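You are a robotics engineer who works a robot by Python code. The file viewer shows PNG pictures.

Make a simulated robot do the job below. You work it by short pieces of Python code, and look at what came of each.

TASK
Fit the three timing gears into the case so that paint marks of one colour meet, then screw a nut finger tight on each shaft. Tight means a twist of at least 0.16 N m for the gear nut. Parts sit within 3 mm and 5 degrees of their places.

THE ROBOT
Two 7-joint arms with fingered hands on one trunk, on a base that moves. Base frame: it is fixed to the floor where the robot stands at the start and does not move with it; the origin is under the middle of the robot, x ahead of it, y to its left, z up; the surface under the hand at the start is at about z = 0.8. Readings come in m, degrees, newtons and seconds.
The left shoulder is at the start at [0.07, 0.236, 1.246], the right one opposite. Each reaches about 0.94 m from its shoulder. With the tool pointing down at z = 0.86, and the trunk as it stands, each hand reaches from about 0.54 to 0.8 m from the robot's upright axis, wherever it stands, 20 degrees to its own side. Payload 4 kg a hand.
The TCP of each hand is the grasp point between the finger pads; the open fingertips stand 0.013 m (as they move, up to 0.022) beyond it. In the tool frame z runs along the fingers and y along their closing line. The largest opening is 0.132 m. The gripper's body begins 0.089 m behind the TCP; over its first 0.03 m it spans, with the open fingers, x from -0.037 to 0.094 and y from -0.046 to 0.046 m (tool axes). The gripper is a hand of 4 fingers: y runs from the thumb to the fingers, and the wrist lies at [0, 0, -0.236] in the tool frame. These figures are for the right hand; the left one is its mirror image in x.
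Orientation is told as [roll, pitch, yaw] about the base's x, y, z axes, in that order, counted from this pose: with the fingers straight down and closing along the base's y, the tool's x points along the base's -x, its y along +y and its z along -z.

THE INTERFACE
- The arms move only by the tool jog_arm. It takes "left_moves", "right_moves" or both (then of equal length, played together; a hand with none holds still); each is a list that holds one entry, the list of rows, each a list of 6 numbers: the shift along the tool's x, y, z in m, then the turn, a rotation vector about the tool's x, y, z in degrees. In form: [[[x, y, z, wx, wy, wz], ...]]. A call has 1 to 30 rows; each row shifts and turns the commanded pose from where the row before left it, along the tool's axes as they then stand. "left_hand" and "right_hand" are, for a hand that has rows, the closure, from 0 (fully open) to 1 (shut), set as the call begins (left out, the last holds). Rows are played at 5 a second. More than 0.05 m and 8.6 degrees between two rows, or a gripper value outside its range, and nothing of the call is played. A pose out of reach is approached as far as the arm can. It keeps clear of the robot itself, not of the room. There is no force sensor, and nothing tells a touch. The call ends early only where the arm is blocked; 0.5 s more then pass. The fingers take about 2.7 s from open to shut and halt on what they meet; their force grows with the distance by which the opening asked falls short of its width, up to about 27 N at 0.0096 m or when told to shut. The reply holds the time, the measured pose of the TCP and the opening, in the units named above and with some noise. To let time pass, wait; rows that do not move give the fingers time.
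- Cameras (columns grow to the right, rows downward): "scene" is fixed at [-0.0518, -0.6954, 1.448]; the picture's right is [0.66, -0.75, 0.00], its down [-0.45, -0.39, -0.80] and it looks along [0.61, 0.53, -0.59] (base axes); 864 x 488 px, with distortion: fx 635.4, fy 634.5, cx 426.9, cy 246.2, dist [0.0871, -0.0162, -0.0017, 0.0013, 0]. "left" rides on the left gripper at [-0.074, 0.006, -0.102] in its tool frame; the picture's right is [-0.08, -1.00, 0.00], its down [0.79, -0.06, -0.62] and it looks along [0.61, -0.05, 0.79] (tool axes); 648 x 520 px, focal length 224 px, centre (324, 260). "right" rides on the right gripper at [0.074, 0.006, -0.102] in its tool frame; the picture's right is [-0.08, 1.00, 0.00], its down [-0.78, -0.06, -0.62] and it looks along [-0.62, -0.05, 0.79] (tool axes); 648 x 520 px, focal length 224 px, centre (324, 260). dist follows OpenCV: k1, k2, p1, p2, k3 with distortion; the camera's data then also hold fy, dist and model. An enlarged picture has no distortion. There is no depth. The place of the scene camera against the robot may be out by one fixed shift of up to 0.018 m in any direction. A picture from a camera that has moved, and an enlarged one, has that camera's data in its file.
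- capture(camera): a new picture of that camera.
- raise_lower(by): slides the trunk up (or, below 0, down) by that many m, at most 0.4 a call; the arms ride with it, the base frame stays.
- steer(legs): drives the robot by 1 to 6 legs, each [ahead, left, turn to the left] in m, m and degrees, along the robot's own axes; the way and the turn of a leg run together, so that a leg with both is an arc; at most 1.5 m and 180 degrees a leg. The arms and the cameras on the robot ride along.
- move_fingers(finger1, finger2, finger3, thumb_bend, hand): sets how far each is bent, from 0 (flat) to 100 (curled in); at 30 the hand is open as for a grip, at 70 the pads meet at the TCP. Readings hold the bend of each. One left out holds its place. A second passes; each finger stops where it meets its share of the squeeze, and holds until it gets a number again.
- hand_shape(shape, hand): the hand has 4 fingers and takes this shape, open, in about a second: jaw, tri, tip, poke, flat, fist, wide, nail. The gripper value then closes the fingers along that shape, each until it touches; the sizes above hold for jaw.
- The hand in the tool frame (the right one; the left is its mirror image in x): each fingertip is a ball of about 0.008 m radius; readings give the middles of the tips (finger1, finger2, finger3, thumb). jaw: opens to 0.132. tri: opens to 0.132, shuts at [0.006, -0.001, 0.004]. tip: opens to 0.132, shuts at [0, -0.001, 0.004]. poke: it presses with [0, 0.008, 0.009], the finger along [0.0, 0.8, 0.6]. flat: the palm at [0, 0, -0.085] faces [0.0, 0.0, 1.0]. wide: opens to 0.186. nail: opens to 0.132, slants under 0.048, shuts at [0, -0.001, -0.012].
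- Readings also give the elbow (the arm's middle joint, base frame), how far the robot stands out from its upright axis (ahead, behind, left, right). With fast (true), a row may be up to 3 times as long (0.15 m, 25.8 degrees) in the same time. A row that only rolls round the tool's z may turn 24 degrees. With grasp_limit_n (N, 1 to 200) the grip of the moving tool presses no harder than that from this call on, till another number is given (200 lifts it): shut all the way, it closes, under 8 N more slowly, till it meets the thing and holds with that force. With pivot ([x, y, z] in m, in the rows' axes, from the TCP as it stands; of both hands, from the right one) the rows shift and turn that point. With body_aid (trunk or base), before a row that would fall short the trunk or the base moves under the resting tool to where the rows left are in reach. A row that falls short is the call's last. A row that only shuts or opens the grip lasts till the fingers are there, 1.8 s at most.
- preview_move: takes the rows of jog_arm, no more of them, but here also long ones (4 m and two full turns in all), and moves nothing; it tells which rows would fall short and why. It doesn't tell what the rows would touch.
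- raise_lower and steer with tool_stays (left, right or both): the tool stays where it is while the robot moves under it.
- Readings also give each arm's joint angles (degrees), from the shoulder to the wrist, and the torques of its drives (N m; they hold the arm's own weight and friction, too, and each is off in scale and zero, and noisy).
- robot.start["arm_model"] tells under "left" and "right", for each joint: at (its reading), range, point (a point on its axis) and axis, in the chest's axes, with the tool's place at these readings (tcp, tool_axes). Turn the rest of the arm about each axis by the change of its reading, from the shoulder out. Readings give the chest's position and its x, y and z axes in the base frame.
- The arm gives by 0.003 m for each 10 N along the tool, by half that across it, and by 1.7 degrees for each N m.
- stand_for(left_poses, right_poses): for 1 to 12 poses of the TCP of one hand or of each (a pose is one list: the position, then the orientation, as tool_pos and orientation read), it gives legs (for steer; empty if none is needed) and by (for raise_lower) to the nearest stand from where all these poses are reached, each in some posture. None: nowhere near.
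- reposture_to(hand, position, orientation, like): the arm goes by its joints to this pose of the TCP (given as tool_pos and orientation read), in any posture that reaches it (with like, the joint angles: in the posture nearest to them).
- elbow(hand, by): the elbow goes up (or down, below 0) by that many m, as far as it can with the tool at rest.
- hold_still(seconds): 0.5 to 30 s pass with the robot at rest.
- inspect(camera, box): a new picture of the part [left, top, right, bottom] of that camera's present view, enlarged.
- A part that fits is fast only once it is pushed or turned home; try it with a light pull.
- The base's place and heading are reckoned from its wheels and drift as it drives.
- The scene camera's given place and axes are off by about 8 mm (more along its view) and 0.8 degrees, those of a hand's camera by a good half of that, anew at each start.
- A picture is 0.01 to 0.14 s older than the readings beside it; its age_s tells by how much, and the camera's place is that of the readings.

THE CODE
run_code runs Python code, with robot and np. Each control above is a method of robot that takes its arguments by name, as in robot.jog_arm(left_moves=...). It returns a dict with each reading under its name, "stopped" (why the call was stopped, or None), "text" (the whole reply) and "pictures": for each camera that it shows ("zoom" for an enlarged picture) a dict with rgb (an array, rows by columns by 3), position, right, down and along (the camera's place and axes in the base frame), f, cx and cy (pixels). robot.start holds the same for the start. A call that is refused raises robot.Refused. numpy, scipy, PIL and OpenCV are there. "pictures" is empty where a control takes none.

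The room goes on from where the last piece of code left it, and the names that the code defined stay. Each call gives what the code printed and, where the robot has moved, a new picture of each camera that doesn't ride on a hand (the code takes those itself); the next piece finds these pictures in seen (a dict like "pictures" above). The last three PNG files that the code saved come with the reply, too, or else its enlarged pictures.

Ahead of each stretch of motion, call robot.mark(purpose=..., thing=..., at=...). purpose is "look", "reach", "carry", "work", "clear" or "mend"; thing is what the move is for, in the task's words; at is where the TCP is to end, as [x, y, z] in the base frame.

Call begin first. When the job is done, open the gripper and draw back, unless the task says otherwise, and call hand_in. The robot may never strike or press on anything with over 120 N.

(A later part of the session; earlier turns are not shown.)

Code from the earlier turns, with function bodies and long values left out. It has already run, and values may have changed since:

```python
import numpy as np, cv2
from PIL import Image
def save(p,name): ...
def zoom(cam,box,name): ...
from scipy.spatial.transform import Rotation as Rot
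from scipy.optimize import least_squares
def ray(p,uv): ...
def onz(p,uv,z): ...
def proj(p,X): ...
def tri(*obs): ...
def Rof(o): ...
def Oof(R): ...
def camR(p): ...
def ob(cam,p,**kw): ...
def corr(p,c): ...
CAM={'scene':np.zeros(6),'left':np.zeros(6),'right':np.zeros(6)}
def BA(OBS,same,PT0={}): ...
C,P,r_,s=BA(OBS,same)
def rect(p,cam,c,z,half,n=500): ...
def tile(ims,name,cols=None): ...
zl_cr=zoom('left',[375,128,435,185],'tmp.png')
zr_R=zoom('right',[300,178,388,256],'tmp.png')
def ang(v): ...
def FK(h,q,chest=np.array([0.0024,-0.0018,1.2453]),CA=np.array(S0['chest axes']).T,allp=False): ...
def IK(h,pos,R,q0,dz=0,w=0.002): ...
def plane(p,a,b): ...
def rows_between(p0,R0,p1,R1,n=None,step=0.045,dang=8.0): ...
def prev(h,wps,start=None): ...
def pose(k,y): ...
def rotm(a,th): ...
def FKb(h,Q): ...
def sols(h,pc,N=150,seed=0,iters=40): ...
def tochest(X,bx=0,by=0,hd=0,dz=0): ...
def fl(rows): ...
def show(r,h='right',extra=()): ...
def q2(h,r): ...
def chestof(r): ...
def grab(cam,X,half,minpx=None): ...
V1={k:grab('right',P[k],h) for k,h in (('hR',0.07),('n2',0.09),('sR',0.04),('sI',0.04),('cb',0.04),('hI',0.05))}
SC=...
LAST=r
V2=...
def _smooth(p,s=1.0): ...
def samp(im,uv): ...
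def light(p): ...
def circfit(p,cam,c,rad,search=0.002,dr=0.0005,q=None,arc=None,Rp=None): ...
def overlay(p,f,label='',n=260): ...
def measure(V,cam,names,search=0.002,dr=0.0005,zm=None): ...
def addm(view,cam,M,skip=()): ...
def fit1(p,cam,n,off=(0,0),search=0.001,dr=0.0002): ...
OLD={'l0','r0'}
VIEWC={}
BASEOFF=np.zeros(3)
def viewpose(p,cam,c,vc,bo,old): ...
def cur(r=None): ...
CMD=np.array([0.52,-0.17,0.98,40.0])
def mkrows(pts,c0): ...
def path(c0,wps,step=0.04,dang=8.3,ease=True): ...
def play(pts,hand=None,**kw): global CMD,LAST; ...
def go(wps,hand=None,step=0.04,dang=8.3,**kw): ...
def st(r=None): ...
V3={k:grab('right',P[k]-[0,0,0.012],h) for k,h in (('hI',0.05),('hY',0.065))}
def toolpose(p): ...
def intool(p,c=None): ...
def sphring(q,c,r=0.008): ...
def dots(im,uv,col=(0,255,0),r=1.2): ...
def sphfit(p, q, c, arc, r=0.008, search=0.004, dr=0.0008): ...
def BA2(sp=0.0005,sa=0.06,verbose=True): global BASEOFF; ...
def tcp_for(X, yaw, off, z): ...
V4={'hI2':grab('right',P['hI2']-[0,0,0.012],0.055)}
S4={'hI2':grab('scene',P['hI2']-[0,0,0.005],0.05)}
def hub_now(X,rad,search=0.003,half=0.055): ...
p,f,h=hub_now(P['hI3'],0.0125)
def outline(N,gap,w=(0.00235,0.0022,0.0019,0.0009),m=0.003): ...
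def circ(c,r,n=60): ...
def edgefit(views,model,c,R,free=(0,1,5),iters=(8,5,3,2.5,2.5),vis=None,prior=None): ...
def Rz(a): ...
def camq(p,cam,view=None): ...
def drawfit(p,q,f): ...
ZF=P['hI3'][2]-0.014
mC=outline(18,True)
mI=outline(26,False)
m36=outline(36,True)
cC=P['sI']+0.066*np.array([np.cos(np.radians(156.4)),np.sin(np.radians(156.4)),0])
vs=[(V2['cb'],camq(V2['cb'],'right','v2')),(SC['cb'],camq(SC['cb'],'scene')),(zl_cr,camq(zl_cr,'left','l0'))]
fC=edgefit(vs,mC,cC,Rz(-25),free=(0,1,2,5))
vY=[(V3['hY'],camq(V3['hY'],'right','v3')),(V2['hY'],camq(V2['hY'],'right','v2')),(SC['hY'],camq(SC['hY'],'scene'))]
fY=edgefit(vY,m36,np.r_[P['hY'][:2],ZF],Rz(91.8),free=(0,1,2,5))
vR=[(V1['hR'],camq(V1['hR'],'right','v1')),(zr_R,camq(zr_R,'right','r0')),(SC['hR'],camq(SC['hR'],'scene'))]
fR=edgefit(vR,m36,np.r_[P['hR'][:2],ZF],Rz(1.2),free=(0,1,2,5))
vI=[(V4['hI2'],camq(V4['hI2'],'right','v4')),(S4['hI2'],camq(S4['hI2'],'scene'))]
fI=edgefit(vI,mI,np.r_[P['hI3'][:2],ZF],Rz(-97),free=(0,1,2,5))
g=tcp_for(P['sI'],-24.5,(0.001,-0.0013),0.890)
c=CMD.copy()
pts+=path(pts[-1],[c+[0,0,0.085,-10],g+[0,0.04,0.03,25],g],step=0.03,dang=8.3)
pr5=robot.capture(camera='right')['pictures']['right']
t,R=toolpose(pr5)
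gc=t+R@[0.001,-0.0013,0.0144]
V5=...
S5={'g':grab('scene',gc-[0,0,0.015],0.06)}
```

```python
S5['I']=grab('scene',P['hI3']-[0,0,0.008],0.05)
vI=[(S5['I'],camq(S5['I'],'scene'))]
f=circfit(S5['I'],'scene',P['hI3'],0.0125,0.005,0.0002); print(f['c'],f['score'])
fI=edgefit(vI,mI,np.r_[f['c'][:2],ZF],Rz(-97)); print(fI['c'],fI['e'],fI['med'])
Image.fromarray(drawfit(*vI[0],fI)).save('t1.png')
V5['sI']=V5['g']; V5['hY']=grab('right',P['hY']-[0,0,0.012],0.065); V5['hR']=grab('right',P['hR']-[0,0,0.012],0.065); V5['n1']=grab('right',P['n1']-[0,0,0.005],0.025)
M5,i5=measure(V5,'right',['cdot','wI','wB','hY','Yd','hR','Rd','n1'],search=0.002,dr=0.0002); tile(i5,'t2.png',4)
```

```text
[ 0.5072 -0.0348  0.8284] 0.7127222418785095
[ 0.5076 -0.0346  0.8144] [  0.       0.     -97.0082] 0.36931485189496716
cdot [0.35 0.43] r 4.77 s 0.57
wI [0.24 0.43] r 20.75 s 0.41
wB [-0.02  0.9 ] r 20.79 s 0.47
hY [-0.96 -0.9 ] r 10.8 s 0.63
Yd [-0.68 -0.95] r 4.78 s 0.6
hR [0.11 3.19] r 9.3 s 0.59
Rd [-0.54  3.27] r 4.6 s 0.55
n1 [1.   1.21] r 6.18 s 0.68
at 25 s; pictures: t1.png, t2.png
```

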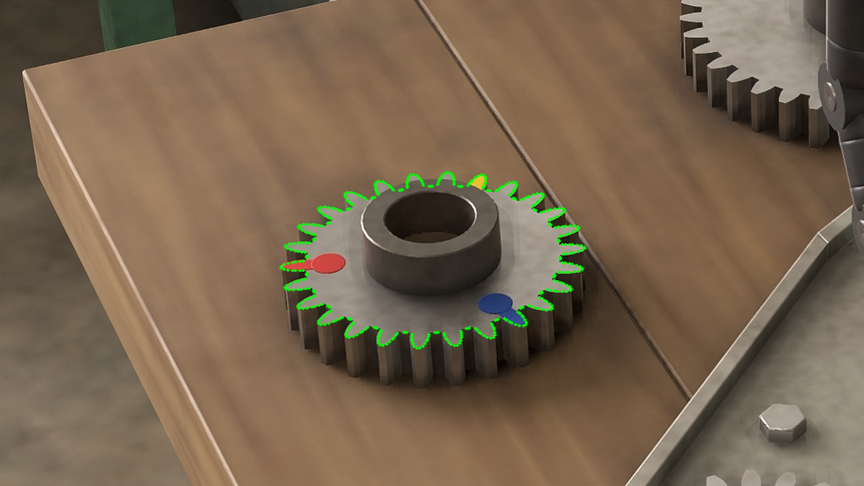

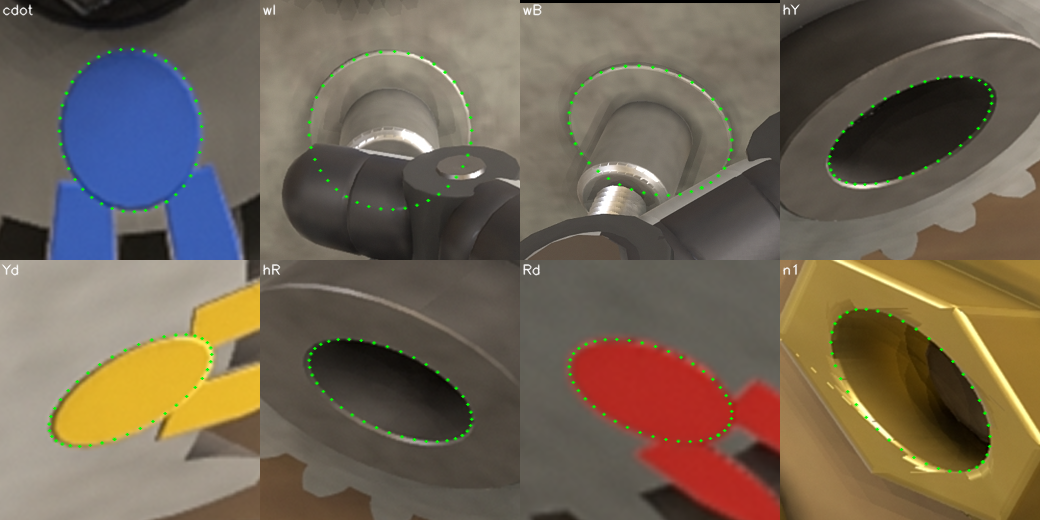

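```python
pg=p
addm('v5','right',M5); BA2(verbose=('hI3','sI','wI','hY','hR','n1','cdot'))
qg=intool(pg); t,R=toolpose(pg); ims=[]
zt_=(t[2]-P['hI3'][2]); f=circfit(pg,None,[0.001,-0.0013,zt_],0.0125,0.002,0.0003,q=qg); hc=f['c']; print('bore',hc,f['r'])
f=circfit(pg,None,hc,0.0195,0.001,0.0008,q=qg); print('hub',f['c'],f['r']); ims.append(overlay(pg,f))
for nm,c,arc,rr in (('f1',(0.023,0.017,0.0045),(130,285),0.0078),('f2',(0,0.026,0.0055),(130,265),0.0078),('f3',(-0.023,0.016,0.0045),(100,255),0.0078),('th',(0,-0.029,0.004),(235,385),0.0092)):
    pp,f=sphfit(pg,qg,np.array(c),arc,r=rr,search=0.003,dr=0.0002); ims.append(overlay(pp,f,nm)); 
    o,d=ray(qg,f['uv']); X=o+d*(c[0]-o[0])/d[0]; print(nm,X,np.linalg.norm((X-hc)[:2])-rr)
tile(ims,'t1.png')
```

```text
rms 0.5449346347677366 base [-1.2018  0.5122 -0.017 ]
scene [ 2.16 15.94 -0.79] [-0.54  0.94 -0.5 ] sd [1.61 0.99 1.47] [0.05 0.09 0.08]
left [-0.3   6.01 -1.9 ] [-0.09  0.1   0.29] sd [1.16 1.17 1.09] [0.11 0.11 0.12]
right [ 0.35  1.46 -1.19] [-0.33  0.09  0.12] sd [0.33 0.4  0.64] [0.07 0.07 0.1 ]
l0 [-0.06  0.    0.11] [-0.007  0.002 -0.004]
r0 [ 0.04  0.   -0.36] [-0.01   0.026 -0.001]
v1 [-0.02  0.25  0.24] [ 0.045 -0.011 -0.047]
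v2 [ 0.76 -0.05  0.38] [-0.013 -0.028  0.009]
v3 [-0.37 -0.11 -0.72] [-0.021  0.035  0.01 ]
v4 [-0.07 -0.04 -0.5 ] [-0.009  0.007  0.002]
v5 [-0.15 -0.03  0.93] [-0.046 -0.025  0.022]
cdot [ 0.4821 -0.2043  0.8267] [0.41 0.36 0.75]
hI3 [ 0.5076 -0.0346  0.8281] [0.43 0.46 0.73]
hR [ 0.4737 -0.464   0.8281] [0.76 0.59 0.73]
hY [ 0.6852 -0.0372  0.8281] [0.62 0.65 0.74]
n1 [ 0.3823 -0.3294  0.8219] [0.55 0.46 0.75]
sI [ 0.5269 -0.2238  0.8523] [0.44 0.39 0.72]
wI [ 0.5269 -0.2238  0.812 ] [0.45 0.4  0.75]
tips [-0.2  0.2 -0.2 -0.2  0.  -0.1 -0.  -0.1 -0.   0.2  0.   0.6]
bore [ 0.0008 -0.0016  0.0009] 0.012507533120947056
hub [ 0.0011 -0.0018  0.0009] 0.018700031528702744
f1 [0.023  0.0171 0.0057] 0.021221885516445195
f2 [0.     0.0246 0.0062] 0.018383769952503425
f3 [-0.023   0.0167  0.0055] 0.022228376950651565
th [ 0.     -0.0304  0.0068] 0.019652647656587852
at 25 s; pictures: t1.png
```

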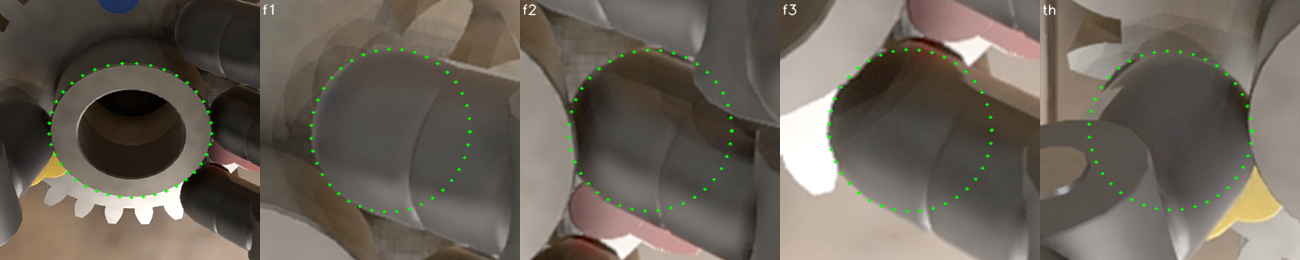

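```python
g=tcp_for(P['hI3'],82,(0,-0.0016),0.8278)
robot.mark(purpose='mend',thing='idler timing gear',at=list(map(float,g[:3])))
pts=path(CMD,[CMD+[0,0.06,0.01,35],g+[0,0,0.07,0],g+[0,0,0.03,0]],step=0.04)
pts+=[g+[0,0,0.016,0],g+[0,0,0.005,0],g]
r=play(pts,hand=0.58); st()
```

```text
t 29.0 cmd [ 0.506  -0.0344  0.8278 82.    ] meas [0.5064, -0.0354, 0.8286] [0.0, 0.2, 81.9] w 0.0549 
  tips [[0.0231, 0.035, 0.0041], [0.0004, 0.0362, 0.0052], [-0.0229, 0.0356, 0.0045], [-0.0002, -0.0371, 0.0038]] bend [53.0, 53.0, 53.0, 54.0] 
  q [96.9, 17.9, -127.3, 97.8, -54.5, 1.9, 4.3] tau [15.8, 0.26, 10.51, -0.38, 0.05, -0.06, 0.01]
at 29 s; pictures: scene
```

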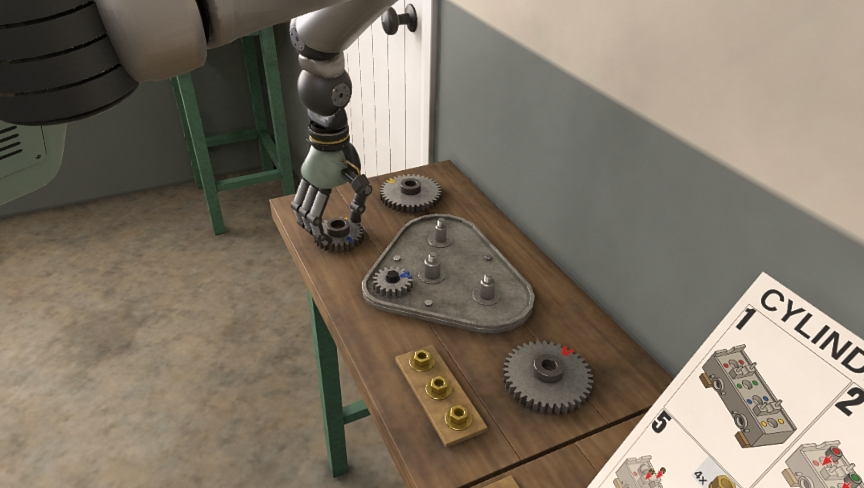

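```python
p,f,h=hub_now(P['hI3'],0.0125); print(f['c'],f['score'],h); save(p,'t1.png'); save(grab('scene',P['hI3'],0.05),'t2.png')
```

```text
[ 0.5073 -0.0341  0.8281] 0.7672213315963745 [-0.0001 -0.0011  0.0013]
at 29 s; pictures: t1.png, t2.png
```

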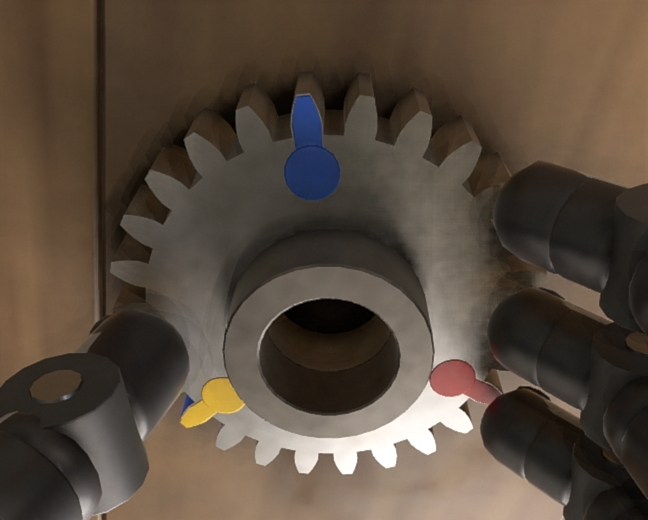

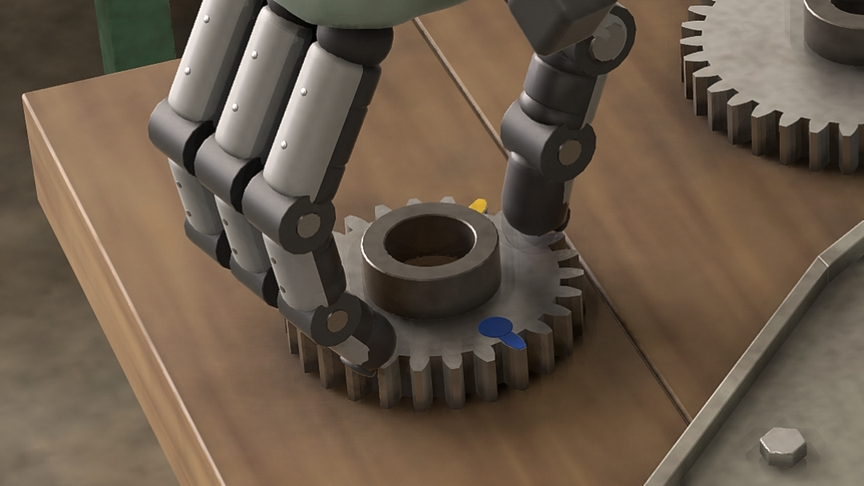

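```python
robot.mark(purpose='reach',thing='idler timing gear',at=list(map(float,CMD[:3])))
r=play([CMD]*12,hand=1.0); st()
p,f,h=hub_now(P['hI3'],0.0125); print(f['c'],f['score'],h); save(p,'t1.png'); save(grab('scene',P['hI3'],0.05),'t2.png')
```

```text
t 32.4 cmd [ 0.506  -0.0344  0.8278 82.    ] meas [0.5059, -0.0347, 0.8282] [0.1, 0.2, 81.9] w 0.0236 
  tips [[0.0237, 0.0047, 0.0041], [-0.0006, 0.0237, 0.0051], [-0.0232, 0.0058, 0.0044], [0.0001, -0.0261, 0.0029]] bend [72.0, 61.0, 71.0, 59.0] 
  q [96.8, 17.9, -127.3, 97.6, -54.4, 2.0, 4.2] tau [16.18, -1.06, 10.85, -0.14, -0.12, 0.17, 0.05]
[ 0.5082 -0.0338  0.8281] 0.626737654209137 [-0.     -0.0003  0.0004]
at 32 s; pictures: scene, t1.png, t2.png
```

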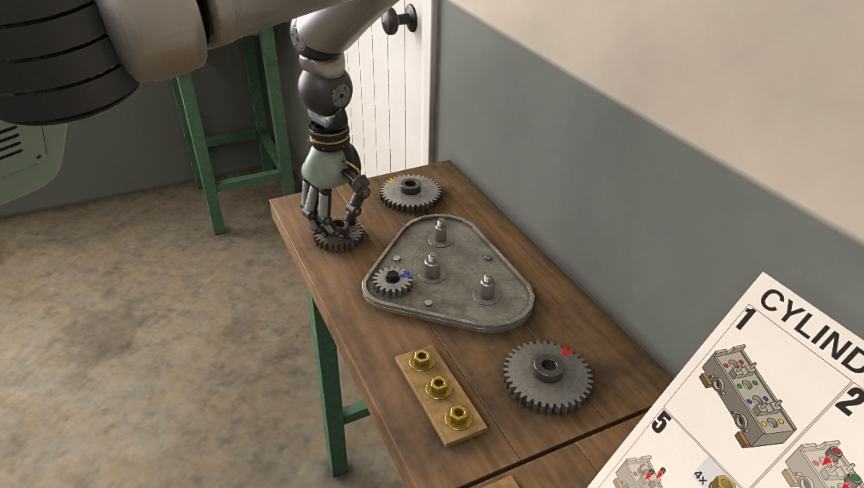

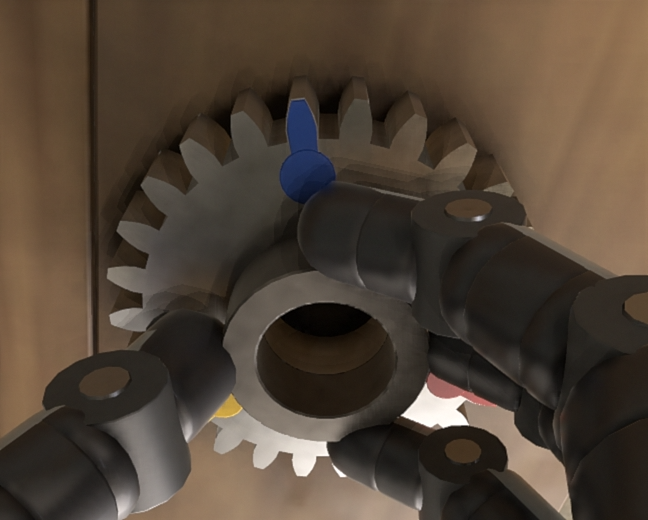

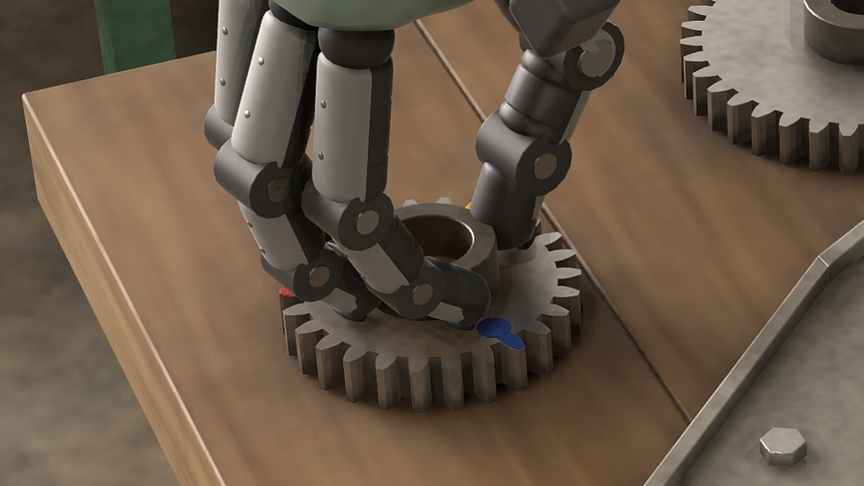

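```python
g=tcp_for(P['sI'],-24.5,(0.0,-0.0003),0.890)
robot.mark(purpose='carry',thing='idler timing gear',at=[float(g[0]),float(g[1]),0.841])
c=CMD.copy(); r=play([c+[0,0,z,0] for z in (0.003,0.009,0.017,0.025)]); st()
p=grab('right',np.r_[CMD[:2],CMD[2]-0.014],0.052); save(p,'t1.png'); save(grab('scene',CMD[:3]-[0,0,0.015],0.05),'t2.png')
```

```text
t 33.6 cmd [ 0.506  -0.0344  0.8528 82.    ] meas [0.5071, -0.036, 0.8534] [0.0, 0.2, 81.9] w 0.0224 
  tips [[0.0237, 0.0047, 0.0041], [-0.0006, 0.0237, 0.0051], [-0.0232, 0.0052, 0.0047], [0.0002, -0.0251, 0.0027]] bend [71.0, 60.0, 71.0, 60.0] 
  q [99.6, 18.7, -126.5, 100.0, -55.8, 3.3, 5.4] tau [17.18, -0.28, 12.73, -1.04, -0.05, 0.05, -0.05]
at 34 s; pictures: scene, t1.png, t2.png
```

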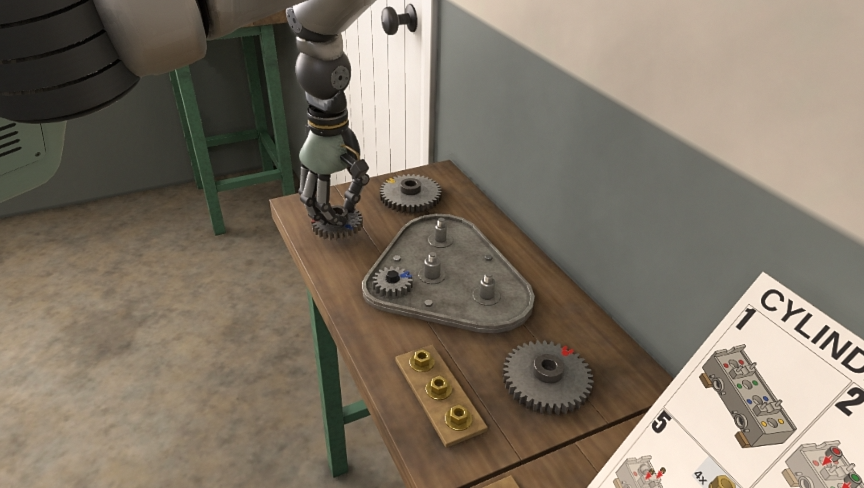

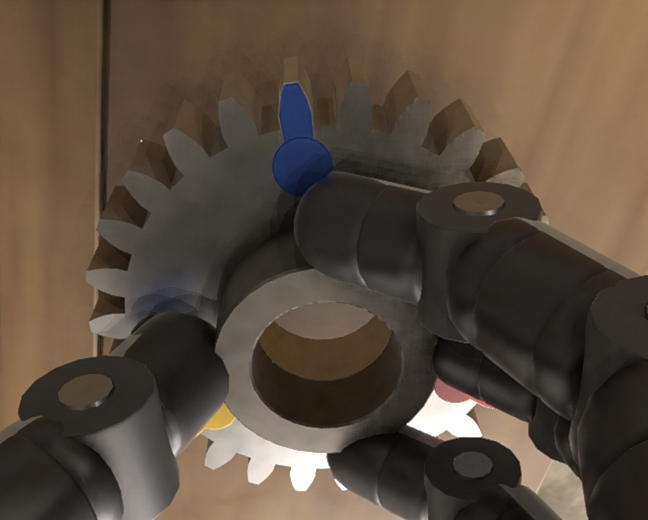

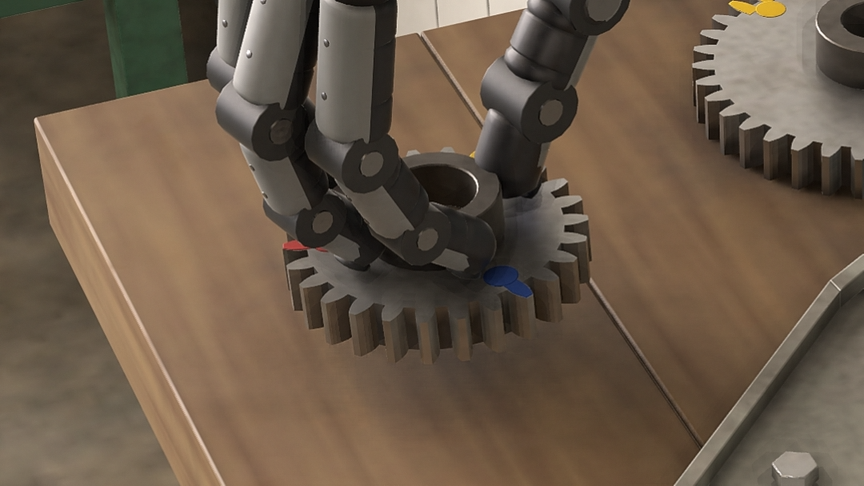

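```python
def gmodel(N,gap,rb):
    a,b=outline(N,gap); c,d=circ((0,0,0.014),rb,80); return np.vstack([a,c]),np.vstack([b,d])
MI=gmodel(26,False,0.0125); MY=gmodel(36,True,0.011); MR=gmodel(36,True,0.0095)
def held(model,ct,Rt,half,name='t1.png',scene=True,iters=(10,7,5,3,2.5,2.5)):
    """ct,Rt: guess of the gear's face centre and axes in the tool frame"""
    b=robot.capture(camera='right')['pictures']['right']; t,R=toolpose(b)
    p=grab('right',t+R@ct,half); t,R=toolpose(p); vs=[(p,camq(p,'right'))]
    f=edgefit(vs,model,t+R@ct,R@Rt,free=(0,1,5),iters=iters[:3])
    f=edgefit(vs,model,f['c'],f['R'],free=range(6),iters=iters[1:])
    print('hand: c',f['c'],'e',np.round(f['e'],2),'med',round(f['med'],2),'| in tool',R.T@(f['c']-t),'tool',t,np.round(Oof(R),2))
    ims=[drawfit(*vs[0],f)]
    out=dict(f=f,t=t,R=R,ct=R.T@(f['c']-t),Rt=R.T@f['R'],p=p)
    if scene:
        s=grab('scene',f['c']-[0,0,0.012],half+0.008); v2=[(s,camq(s,'scene'))]
        f2=edgefit(v2,model,f['c'],f['R'],free=(0,1,5),iters=(6,4,3,2.5)); print('scene (same height and tilt): c',f2['c'],np.round(f2['e'],2),round(f2['med'],2))
        f3=edgefit(v2,model,f2['c'],f2['R'],free=(0,1,3,4,5),iters=(4,3,2.5,2.5)); print('scene (free tilt): c',f3['c'],np.round(f3['e'],2),round(f3['med'],2))
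        im=drawfit(*v2[0],f3); ims.append(np.vstack([im,np.zeros((520-im.shape[0],im.shape[1],3),np.uint8)])); out['s']=s; out['fs']=f3
    Image.fromarray(np.hstack(ims)).save(name); return out
H=held(MI,np.array([0,0.0,0.0145]),Rof([0,0,82]).T@Rz(-97),0.052)
```

```text
hand: c [ 0.5068 -0.034   0.8394] e [  1.75  -0.24 -96.27] med 0.39 | in tool [-0.0005 -0.0001  0.0159] tool [ 0.5066 -0.0344  0.8553] [-0.03  0.18 82.04]
scene (same height and tilt): c [ 0.5067 -0.0343  0.8394] [  1.75  -0.24 -96.  ] 0.37
scene (free tilt): c [ 0.5067 -0.0344  0.8394] [  1.69  -0.61 -96.12] 0.38
at 34 s; pictures: t1.png
```

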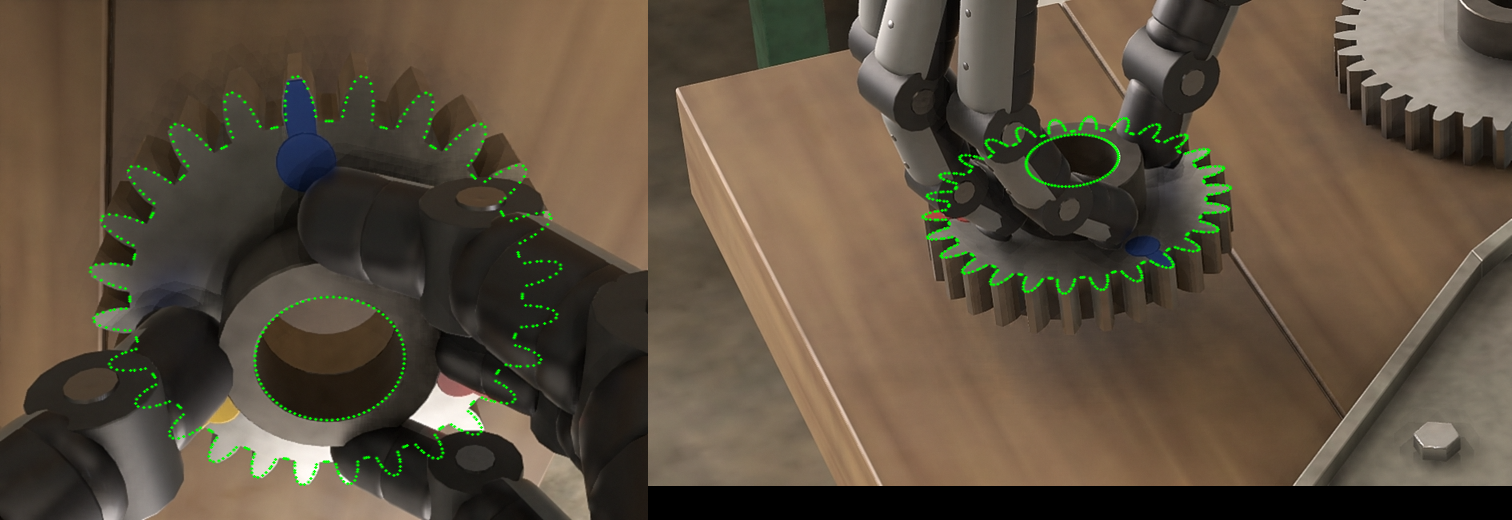

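```python
CMD=np.r_[CMD,0,0] if len(CMD)==4 else CMD
def v6(w): w=np.array(w,float); return np.r_[w,np.zeros(6-len(w))]
def Rc(c): return Rot.from_rotvec(np.radians([c[4],c[5],0])).as_matrix()@Rof([0,0,c[3]])
def c_of(t,R,yawnear):
    z=-R[:,2]; ax=np.cross([0,0,1.],z); s=np.linalg.norm(ax); rv=ax/max(s,1e-12)*np.arcsin(s)
    y=Oof(Rot.from_rotvec(-rv).as_matrix()@R)[2]; y=yawnear+(y-yawnear+180)%360-180
    return np.r_[t,y,np.degrees(rv[:2])]
def mkrows(pts,c0):
    rows=[];c=v6(c0)
    for w in pts:
        w=v6(w);R=Rc(c); rv=np.degrees(Rot.from_matrix(R.T@Rc(w)).as_rotvec()); rv[np.abs(rv)<1e-7]=0
        rows.append(list(R.T@(w[:3]-c[:3]))+list(rv));c=w
    return rows
from math import comb
def path(c0,wps,step=0.04,dang=8.2,ease=True):
    Cp=np.array([v6(c0)]+[v6(w) for w in wps]);t=np.linspace(0,1,400)[:,None]
    n=len(Cp)-1;B=sum(comb(n,i)*t**i*(1-t)**(n-i)*Cp[i] for i in range(n+1))
    d=np.diff(B,axis=0);s=np.r_[0,np.cumsum(np.maximum(np.linalg.norm(d[:,:3],axis=1)/step,np.linalg.norm(d[:,3:],axis=1)/dang))]
    N=max(1,int(np.ceil(s[-1]-1e-6))); wts=np.ones(N)
    if ease and N>=3: wts=np.r_[0.5,np.ones(N-1),0.5]
    u=np.cumsum(wts)/wts.sum()*s[-1]
    return [np.array([np.interp(a,s,B[:,k]) for k in range(6)]) for a in u]
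def play(pts,hand=None,**kw):
    global CMD,LAST
    a=dict(right_moves=fl(mkrows(pts,CMD)),**kw)
    if hand is not None: a['right_hand']=float(hand)
    r=robot.jog_arm(**a); LAST=r; CMD=v6(pts[-1])
    if r['stopped']: print('STOPPED',r['stopped'])
    return r
def D(x=0,y=0,z=0,yaw=0): return np.array([x,y,z,yaw,0,0.])
def tool_for(H,c,a,yawnear):
    R=Rz(a)@H['Rt'].T; return c_of(np.array(c)-R@H['ct'],R,yawnear)
def lag(H): return c_of(H['t'],H['R'],CMD[3])-CMD
print('lag',lag(H))
g=tool_for(H,[P['sI'][0],P['sI'][1],0.8523+0.014+0.007],156.4,-24)-np.array([0,0,0.001,0,0,0]); print(g)
r=go([CMD+D(z=0.05,yaw=-15),g+D(0,0.05,0.03,25),g],step=0.03); st()
```

```text
lag [ 0.0006 -0.      0.0025  0.0401 -0.1849 -0.0007]
[  0.5263  -0.224    0.8882 -25.2871   1.5611  -0.7488]
t 37.1 cmd [  0.5263  -0.224    0.8882 -25.2871   1.5611  -0.7488] meas [0.5263, -0.2269, 0.8864] [1.7, -0.1, -25.2] w 0.0224 
  tips [[0.0237, 0.0047, 0.0041], [-0.0006, 0.0237, 0.0051], [-0.0232, 0.0052, 0.0047], [0.0002, -0.0251, 0.0027]] bend [71.0, 60.0, 71.0, 60.0] 
  q [100.9, 52.0, -120.8, 107.7, -65.0, -0.4, 87.0] tau [14.76, -2.28, 14.66, -0.01, 0.21, 0.02, 0.07]
at 37 s; pictures: scene
```

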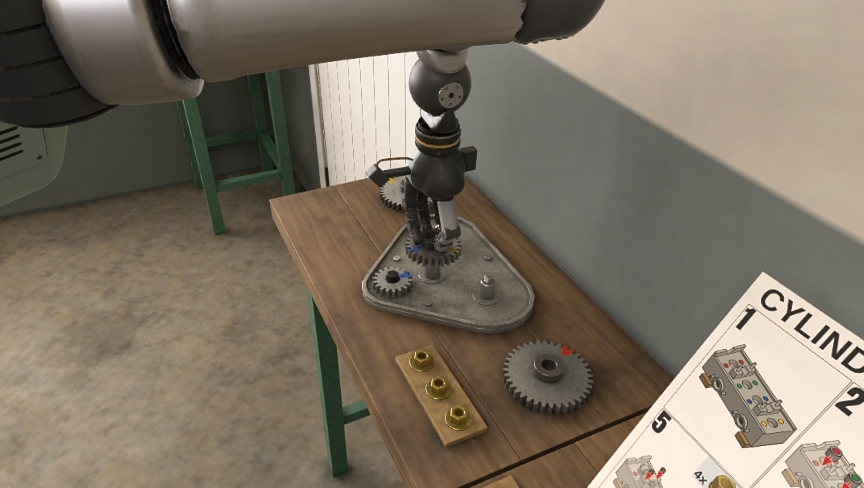

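```python
H=held(MI,H['ct'],H['Rt'],0.052); print('lag',lag(H))
pc=grab('right',fC['c'],0.036); vc=[(pc,camq(pc,'right'))]; f=edgefit(vc,mC,fC['c'],fC['R'],free=(0,1,2,5)); print('crank',f['c'],f['e'],f['med'],'was',fC['c'])
f=edgefit(vc,mC,fC['c'],fC['R']); print('crank',f['c'],f['e'],f['med'])
print('shaft',P['sI']); save(robot.capture(camera='right')['pictures']['right'],'t2.png')
```

```text
hand: c [ 0.5274 -0.2257  0.872 ] e [  0.12  -0.13 157.14] med 0.19 | in tool [-0.0007 -0.0001  0.0163] tool [ 0.5266 -0.2257  0.8883] [  1.7   -0.08 -25.01]
scene (same height and tilt): c [ 0.5277 -0.2244  0.872 ] [  0.12  -0.13 157.18] 0.38
scene (free tilt): c [ 0.5278 -0.2243  0.872 ] [  0.02  -0.19 157.14] 0.35
lag [ 0.0003 -0.0018  0.0001  0.2737 -0.0564 -0.0393]
crank [ 0.4668 -0.1976  0.8257] [  0.       0.     -23.1977] 0.1912468850028877 was [ 0.4662 -0.1973  0.8268]
crank [ 0.4669 -0.1975  0.8268] [  0.      0.    -23.547] 0.5312939624522308
shaft [ 0.5269 -0.2238  0.8523]
at 37 s; pictures: t1.png, t2.png
```

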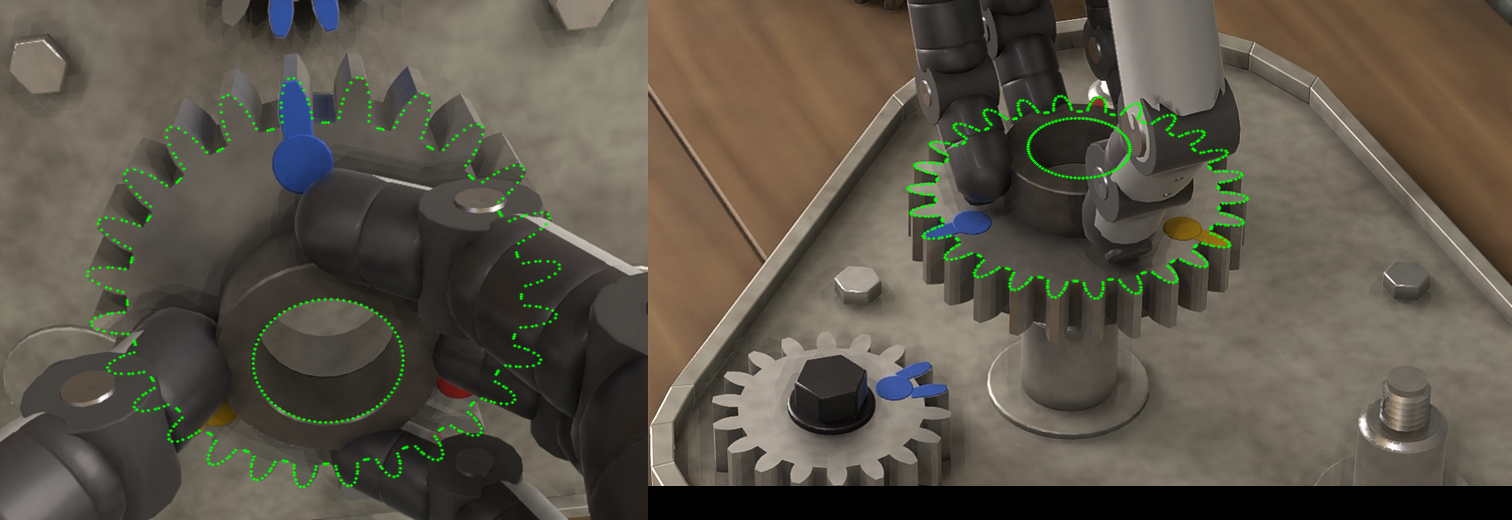

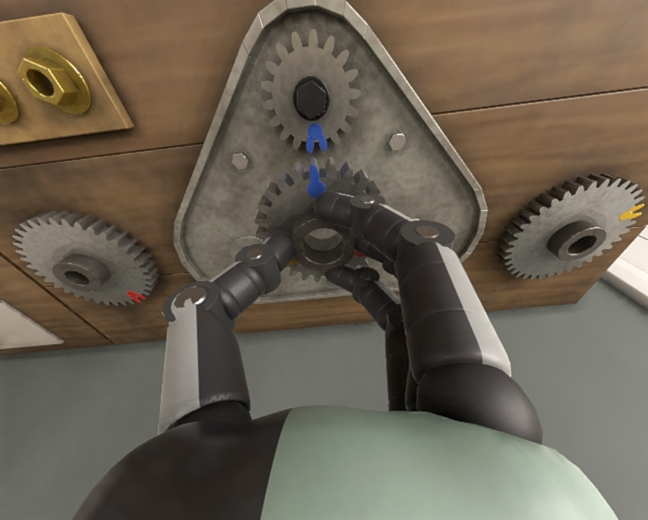

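```python
P['cc']=np.array([0.4666,-0.1975,0.8266])
robot.mark(purpose='carry',thing='idler timing gear',at=[0.5263,-0.2225,0.842])
c=CMD+D(-0.0001,0.0015,0,-0.55)
r=play([c+D(z=-0.004),c+D(z=-0.011),c+D(z=-0.017),c+D(z=-0.022),c+D(z=-0.026),c+D(z=-0.029)]); st()
```

```text
t 38.6 cmd [  0.5262  -0.2225   0.8592 -25.8371   1.5611  -0.7488] meas [0.5274, -0.2254, 0.8582] [1.6, 0.1, -25.7] w 0.0223 
  tips [[0.0237, 0.0047, 0.0041], [-0.0006, 0.0237, 0.0051], [-0.0232, 0.0052, 0.0047], [0.0002, -0.0251, 0.0027]] bend [71.0, 60.0, 71.0, 60.0] 
  q [97.1, 50.7, -121.2, 105.1, -62.3, -2.1, 86.3] tau [15.4, -2.78, 14.72, -0.03, 0.54, -0.06, -0.01]
at 39 s; pictures: scene
```

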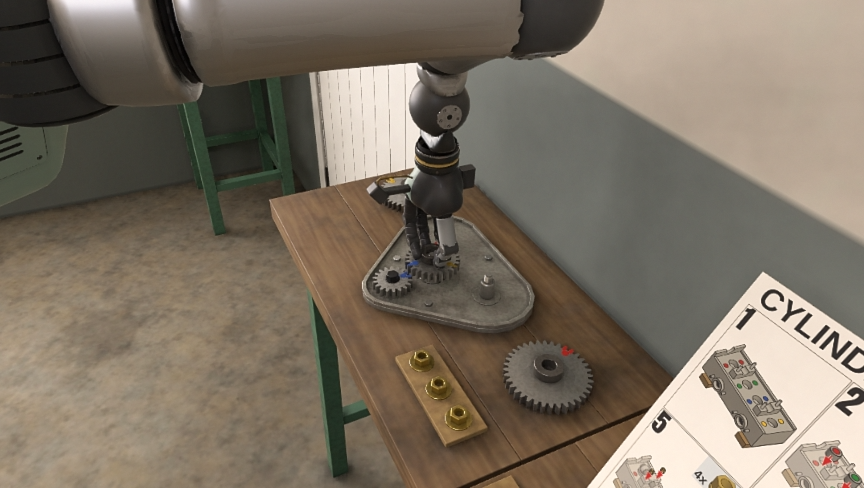

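```python
H=held(MI,H['ct'],H['Rt'],0.052); print('lag',lag(H))
pc=grab('right',fC['c'],0.036); vc=[(pc,camq(pc,'right'))]; f=edgefit(vc,mC,P['cc'],fC['R'],free=(0,1,2,5)); print('crank',f['c'],f['e'],f['med'],'ref',P['cc'])
save(grab('right',(P['cc']+P['wI'])/2+[0,0,0.012],0.03),'t2.png')
```

```text
hand: c [ 0.5286 -0.2239  0.8433] e [  0.23  -0.06 157.02] med 0.3 | in tool [-0.0006 -0.0002  0.0163] tool [ 0.528  -0.2239  0.8596] [  1.7    0.19 -25.56]
scene (same height and tilt): c [ 0.5281 -0.223   0.8433] [  0.23  -0.06 157.21] 0.32
scene (free tilt): c [ 0.5281 -0.223   0.8433] [  0.07  -0.41 157.51] 0.32
lag [ 0.0018 -0.0014  0.0005  0.2727  0.0524  0.1833]
crank [ 0.4679 -0.1972  0.8258] [  0.       0.     -23.1965] 0.1949763007713744 ref [ 0.4666 -0.1975  0.8266]
at 39 s; pictures: t1.png, t2.png
```

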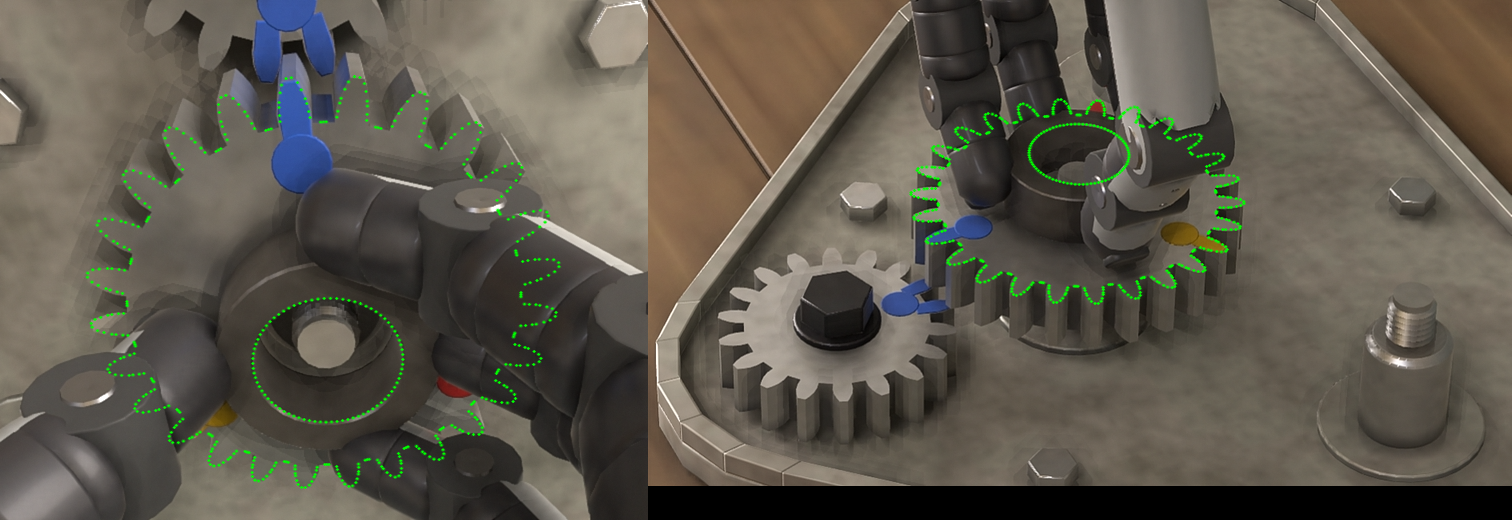

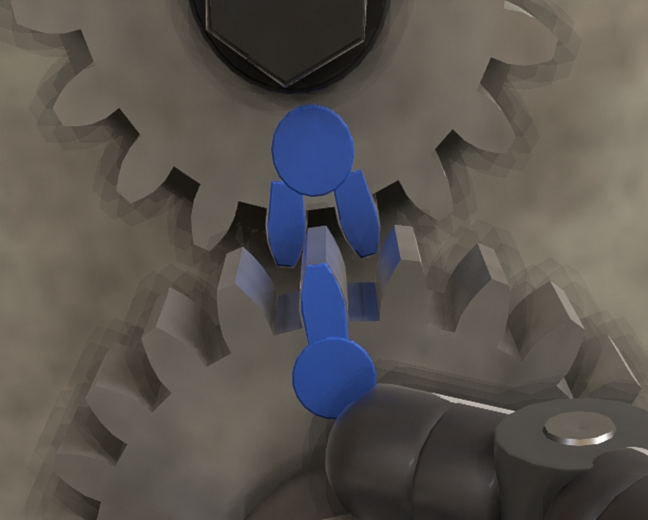

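```python
c=CMD+D(-0.0003,0.0002,0,-0.15)
r=play([c+D(z=-z) for z in (0.003,0.007,0.011,0.015,0.018)]); st()
```

```text
t 40.0 cmd [  0.5259  -0.2223   0.8412 -25.9871   1.5611  -0.7488] meas [0.5267, -0.2245, 0.8409] [1.5, 0.0, -26.0] w 0.0221 
  tips [[0.0231, 0.0052, 0.0048], [-0.0006, 0.0237, 0.0051], [-0.0232, 0.0052, 0.0047], [0.0002, -0.0251, 0.0027]] bend [71.0, 60.0, 71.0, 60.0] 
  q [94.4, 49.8, -121.8, 103.4, -60.0, -3.5, 85.5] tau [14.8, -2.55, 14.82, 1.15, 0.83, 0.57, -0.12]
at 40 s; pictures: scene
```

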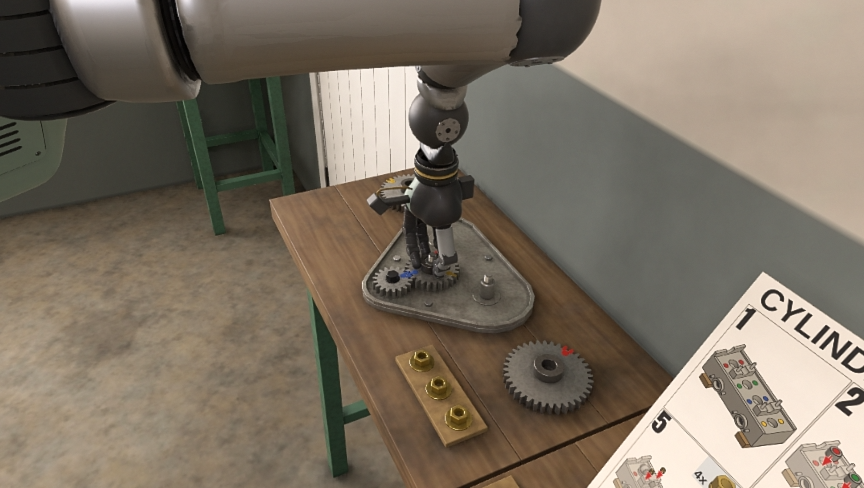

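```python
H=held(MI,H['ct'],H['Rt'],0.052); print('lag',lag(H))
pc=grab('right',fC['c'],0.036); vc=[(pc,camq(pc,'right'))]; f=edgefit(vc,mC,P['cc'],fC['R'],free=(0,1,2,5)); print('crank',f['c'],f['e'],f['med'],'ref',P['cc'])
```

```text
hand: c [ 0.5275 -0.2236  0.8273] e [ -0.54   0.48 157.25] med 0.38 | in tool [-0.0008 -0.0003  0.0159] tool [ 0.5267 -0.2234  0.8432] [  1.64   0.01 -25.66]
scene (same height and tilt): c [ 0.5266 -0.2241  0.8273] [ -0.54   0.48 156.84] 0.46
scene (free tilt): c [ 0.5265 -0.2242  0.8273] [  0.03   0.3  156.79] 0.36
lag [ 0.0009 -0.0011  0.002   0.3234 -0.0782  0.0492]
crank [ 0.467  -0.1971  0.8268] [  0.       0.     -23.2329] 0.2310229167835813 ref [ 0.4666 -0.1975  0.8266]
at 40 s; pictures: t1.png
```

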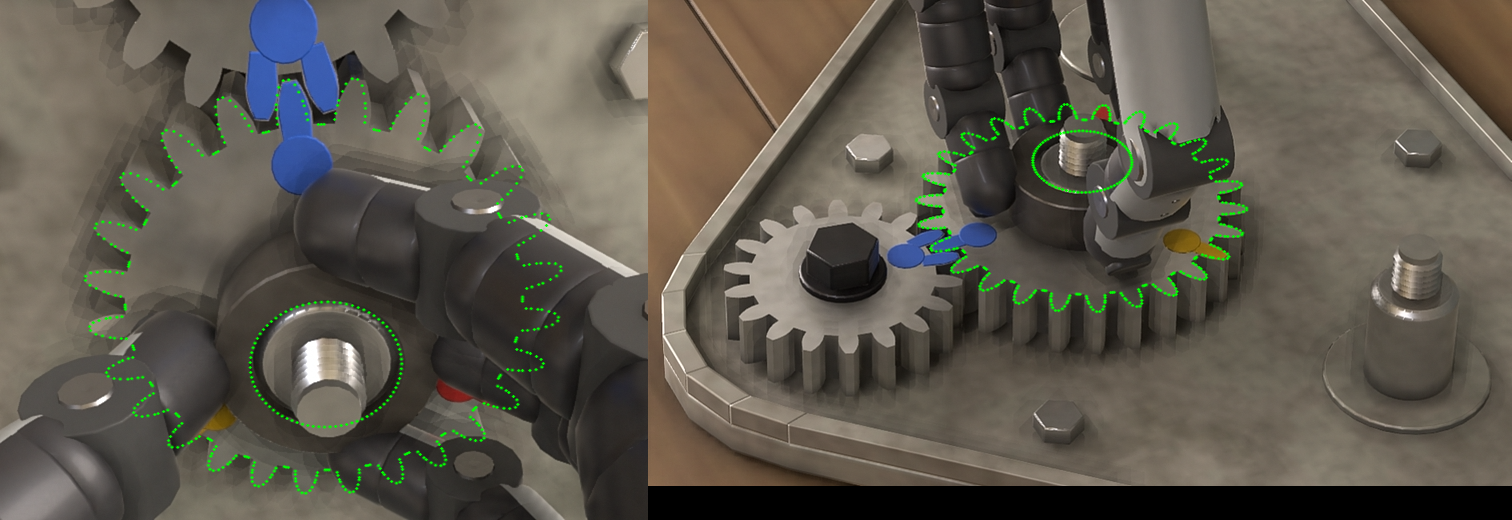

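```python
robot.mark(purpose='clear',thing='idler timing gear',at=[0.526,-0.2225,0.885])
r=play([CMD+D(z=0.0003)]*2+[CMD+D(z=0.0008),CMD+D(z=0.001),CMD+D(z=0.001),CMD+D(z=0.001)],hand=0.58); st()
```

```text
t 42.4 cmd [  0.5259  -0.2223   0.8422 -25.9871   1.5611  -0.7488] meas [0.5257, -0.2241, 0.8419] [1.6, 0.1, -26.0] w 0.056 
  tips [[0.0232, 0.036, 0.0051], [-0.0005, 0.0364, 0.0056], [-0.0234, 0.0363, 0.0046], [0.0006, -0.0377, 0.0044]] bend [53.0, 53.0, 53.0, 53.0] 
  q [94.5, 50.0, -121.7, 103.5, -60.0, -3.5, 85.5] tau [13.65, -1.04, 11.55, 0.17, 0.08, 0.02, -0.01]
at 42 s; pictures: scene
```

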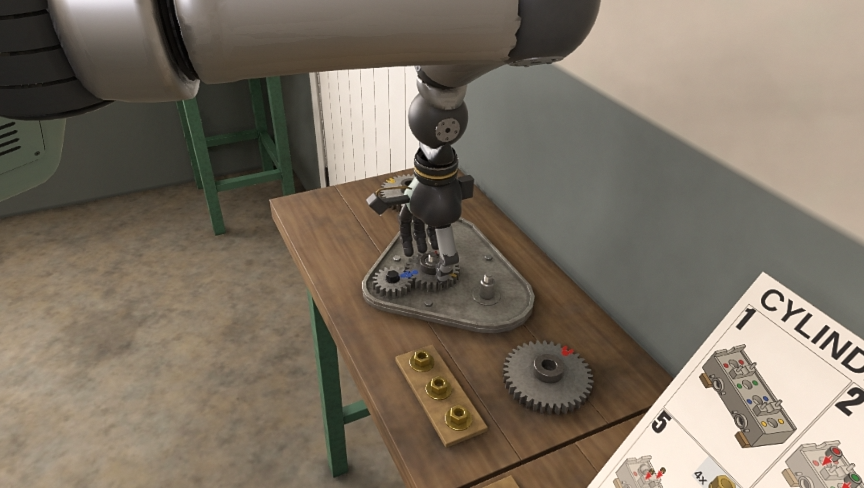

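```python
g=v6(tcp_for(P['hY'],-88.5,(0,-0.001),0.8278))
robot.mark(purpose='reach',thing='yellow-marked timing gear',at=list(map(float,g[:3])))
pts=[CMD+D(z=0.008),CMD+D(z=0.026)]
pts+=path(pts[-1],[CMD+D(z=0.075,yaw=-10),g+D(z=0.085),g+D(z=0.024)],step=0.04)
r=play(pts); st()
```

```text
t 46.1 cmd [  0.6862  -0.0371   0.8518 -88.5      0.       0.    ] meas [0.6866, -0.037, 0.8521] [0.1, 0.1, -88.3] w 0.0558 
  tips [[0.0232, 0.036, 0.0051], [-0.0005, 0.0364, 0.0056], [-0.0234, 0.0363, 0.0046], [0.0006, -0.0377, 0.0044]] bend [53.0, 53.0, 53.0, 53.0] 
  q [86.4, 4.8, -117.4, 41.0, -68.1, 17.9, 136.8] tau [19.62, -1.0, 7.39, -2.1, 0.04, 0.07, -0.04]
at 46 s; pictures: scene
```

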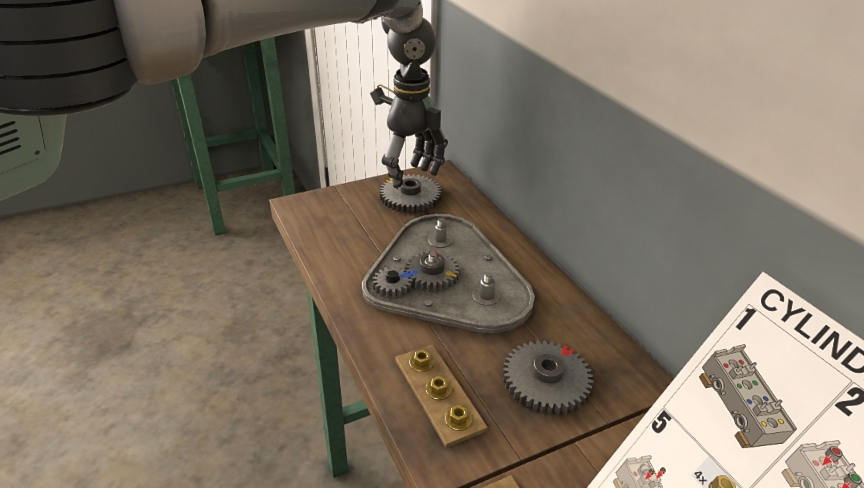

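```python
ZF=P['hY'][2]-0.014
def loose(model,c,a,half,name='t1.png'):
    p=grab('right',c,half); t,R=toolpose(p); vs=[(p,camq(p,'right'))]
    f=edgefit(vs,model,c,Rz(a),free=(0,1,5),iters=(14,10,7,5)); f=edgefit(vs,model,f['c'],f['R'],free=(0,1,2,5),iters=(6,4,3,2.5))
    print('c',f['c'],np.round(f['e'],2),round(f['med'],2),'in tool',R.T@(f['c']-t),'lag',c_of(t,R,CMD[3])-CMD)
    Image.fromarray(drawfit(*vs[0],f)).save(name); return f,R.T@(f['c']-t),p
def seated(model,X,a,half,name):
    s=grab('scene',np.r_[X[:2],0.8266],half); v=[(s,camq(s,'scene'))]
    f=edgefit(v,model,np.r_[X[:2],0.8266],Rz(a),free=(0,1,5)); f2=edgefit(v,model,np.r_[X[:2],0.8266],Rz(a),free=(2,5))
    print('seated',f['c'],np.round(f['e'],2),round(f['med'],2),'| z if centred',f2['c'][2],np.round(f2['e'][2],2)); Image.fromarray(drawfit(*v[0],f)).save(name); return f
fy,ct,pY=loose(MY,np.r_[P['hY'][:2],ZF],91.4,0.068)
fIs=seated(MI,P['sI'],156.8,0.055,'t2.png')
```

```text
c [ 0.6864 -0.0372  0.8142] [ 0.    0.   90.81] 0.29 in tool [ 0.0007 -0.0017  0.0384] lag [ 0.0019 -0.0008  0.0008  0.3022  0.0761 -0.051 ]
seated [ 0.5267 -0.2239  0.8266] [  0.     0.   156.58] 0.44 | z if centred 0.826458748415275 156.74
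at 46 s; pictures: t1.png, t2.png
```

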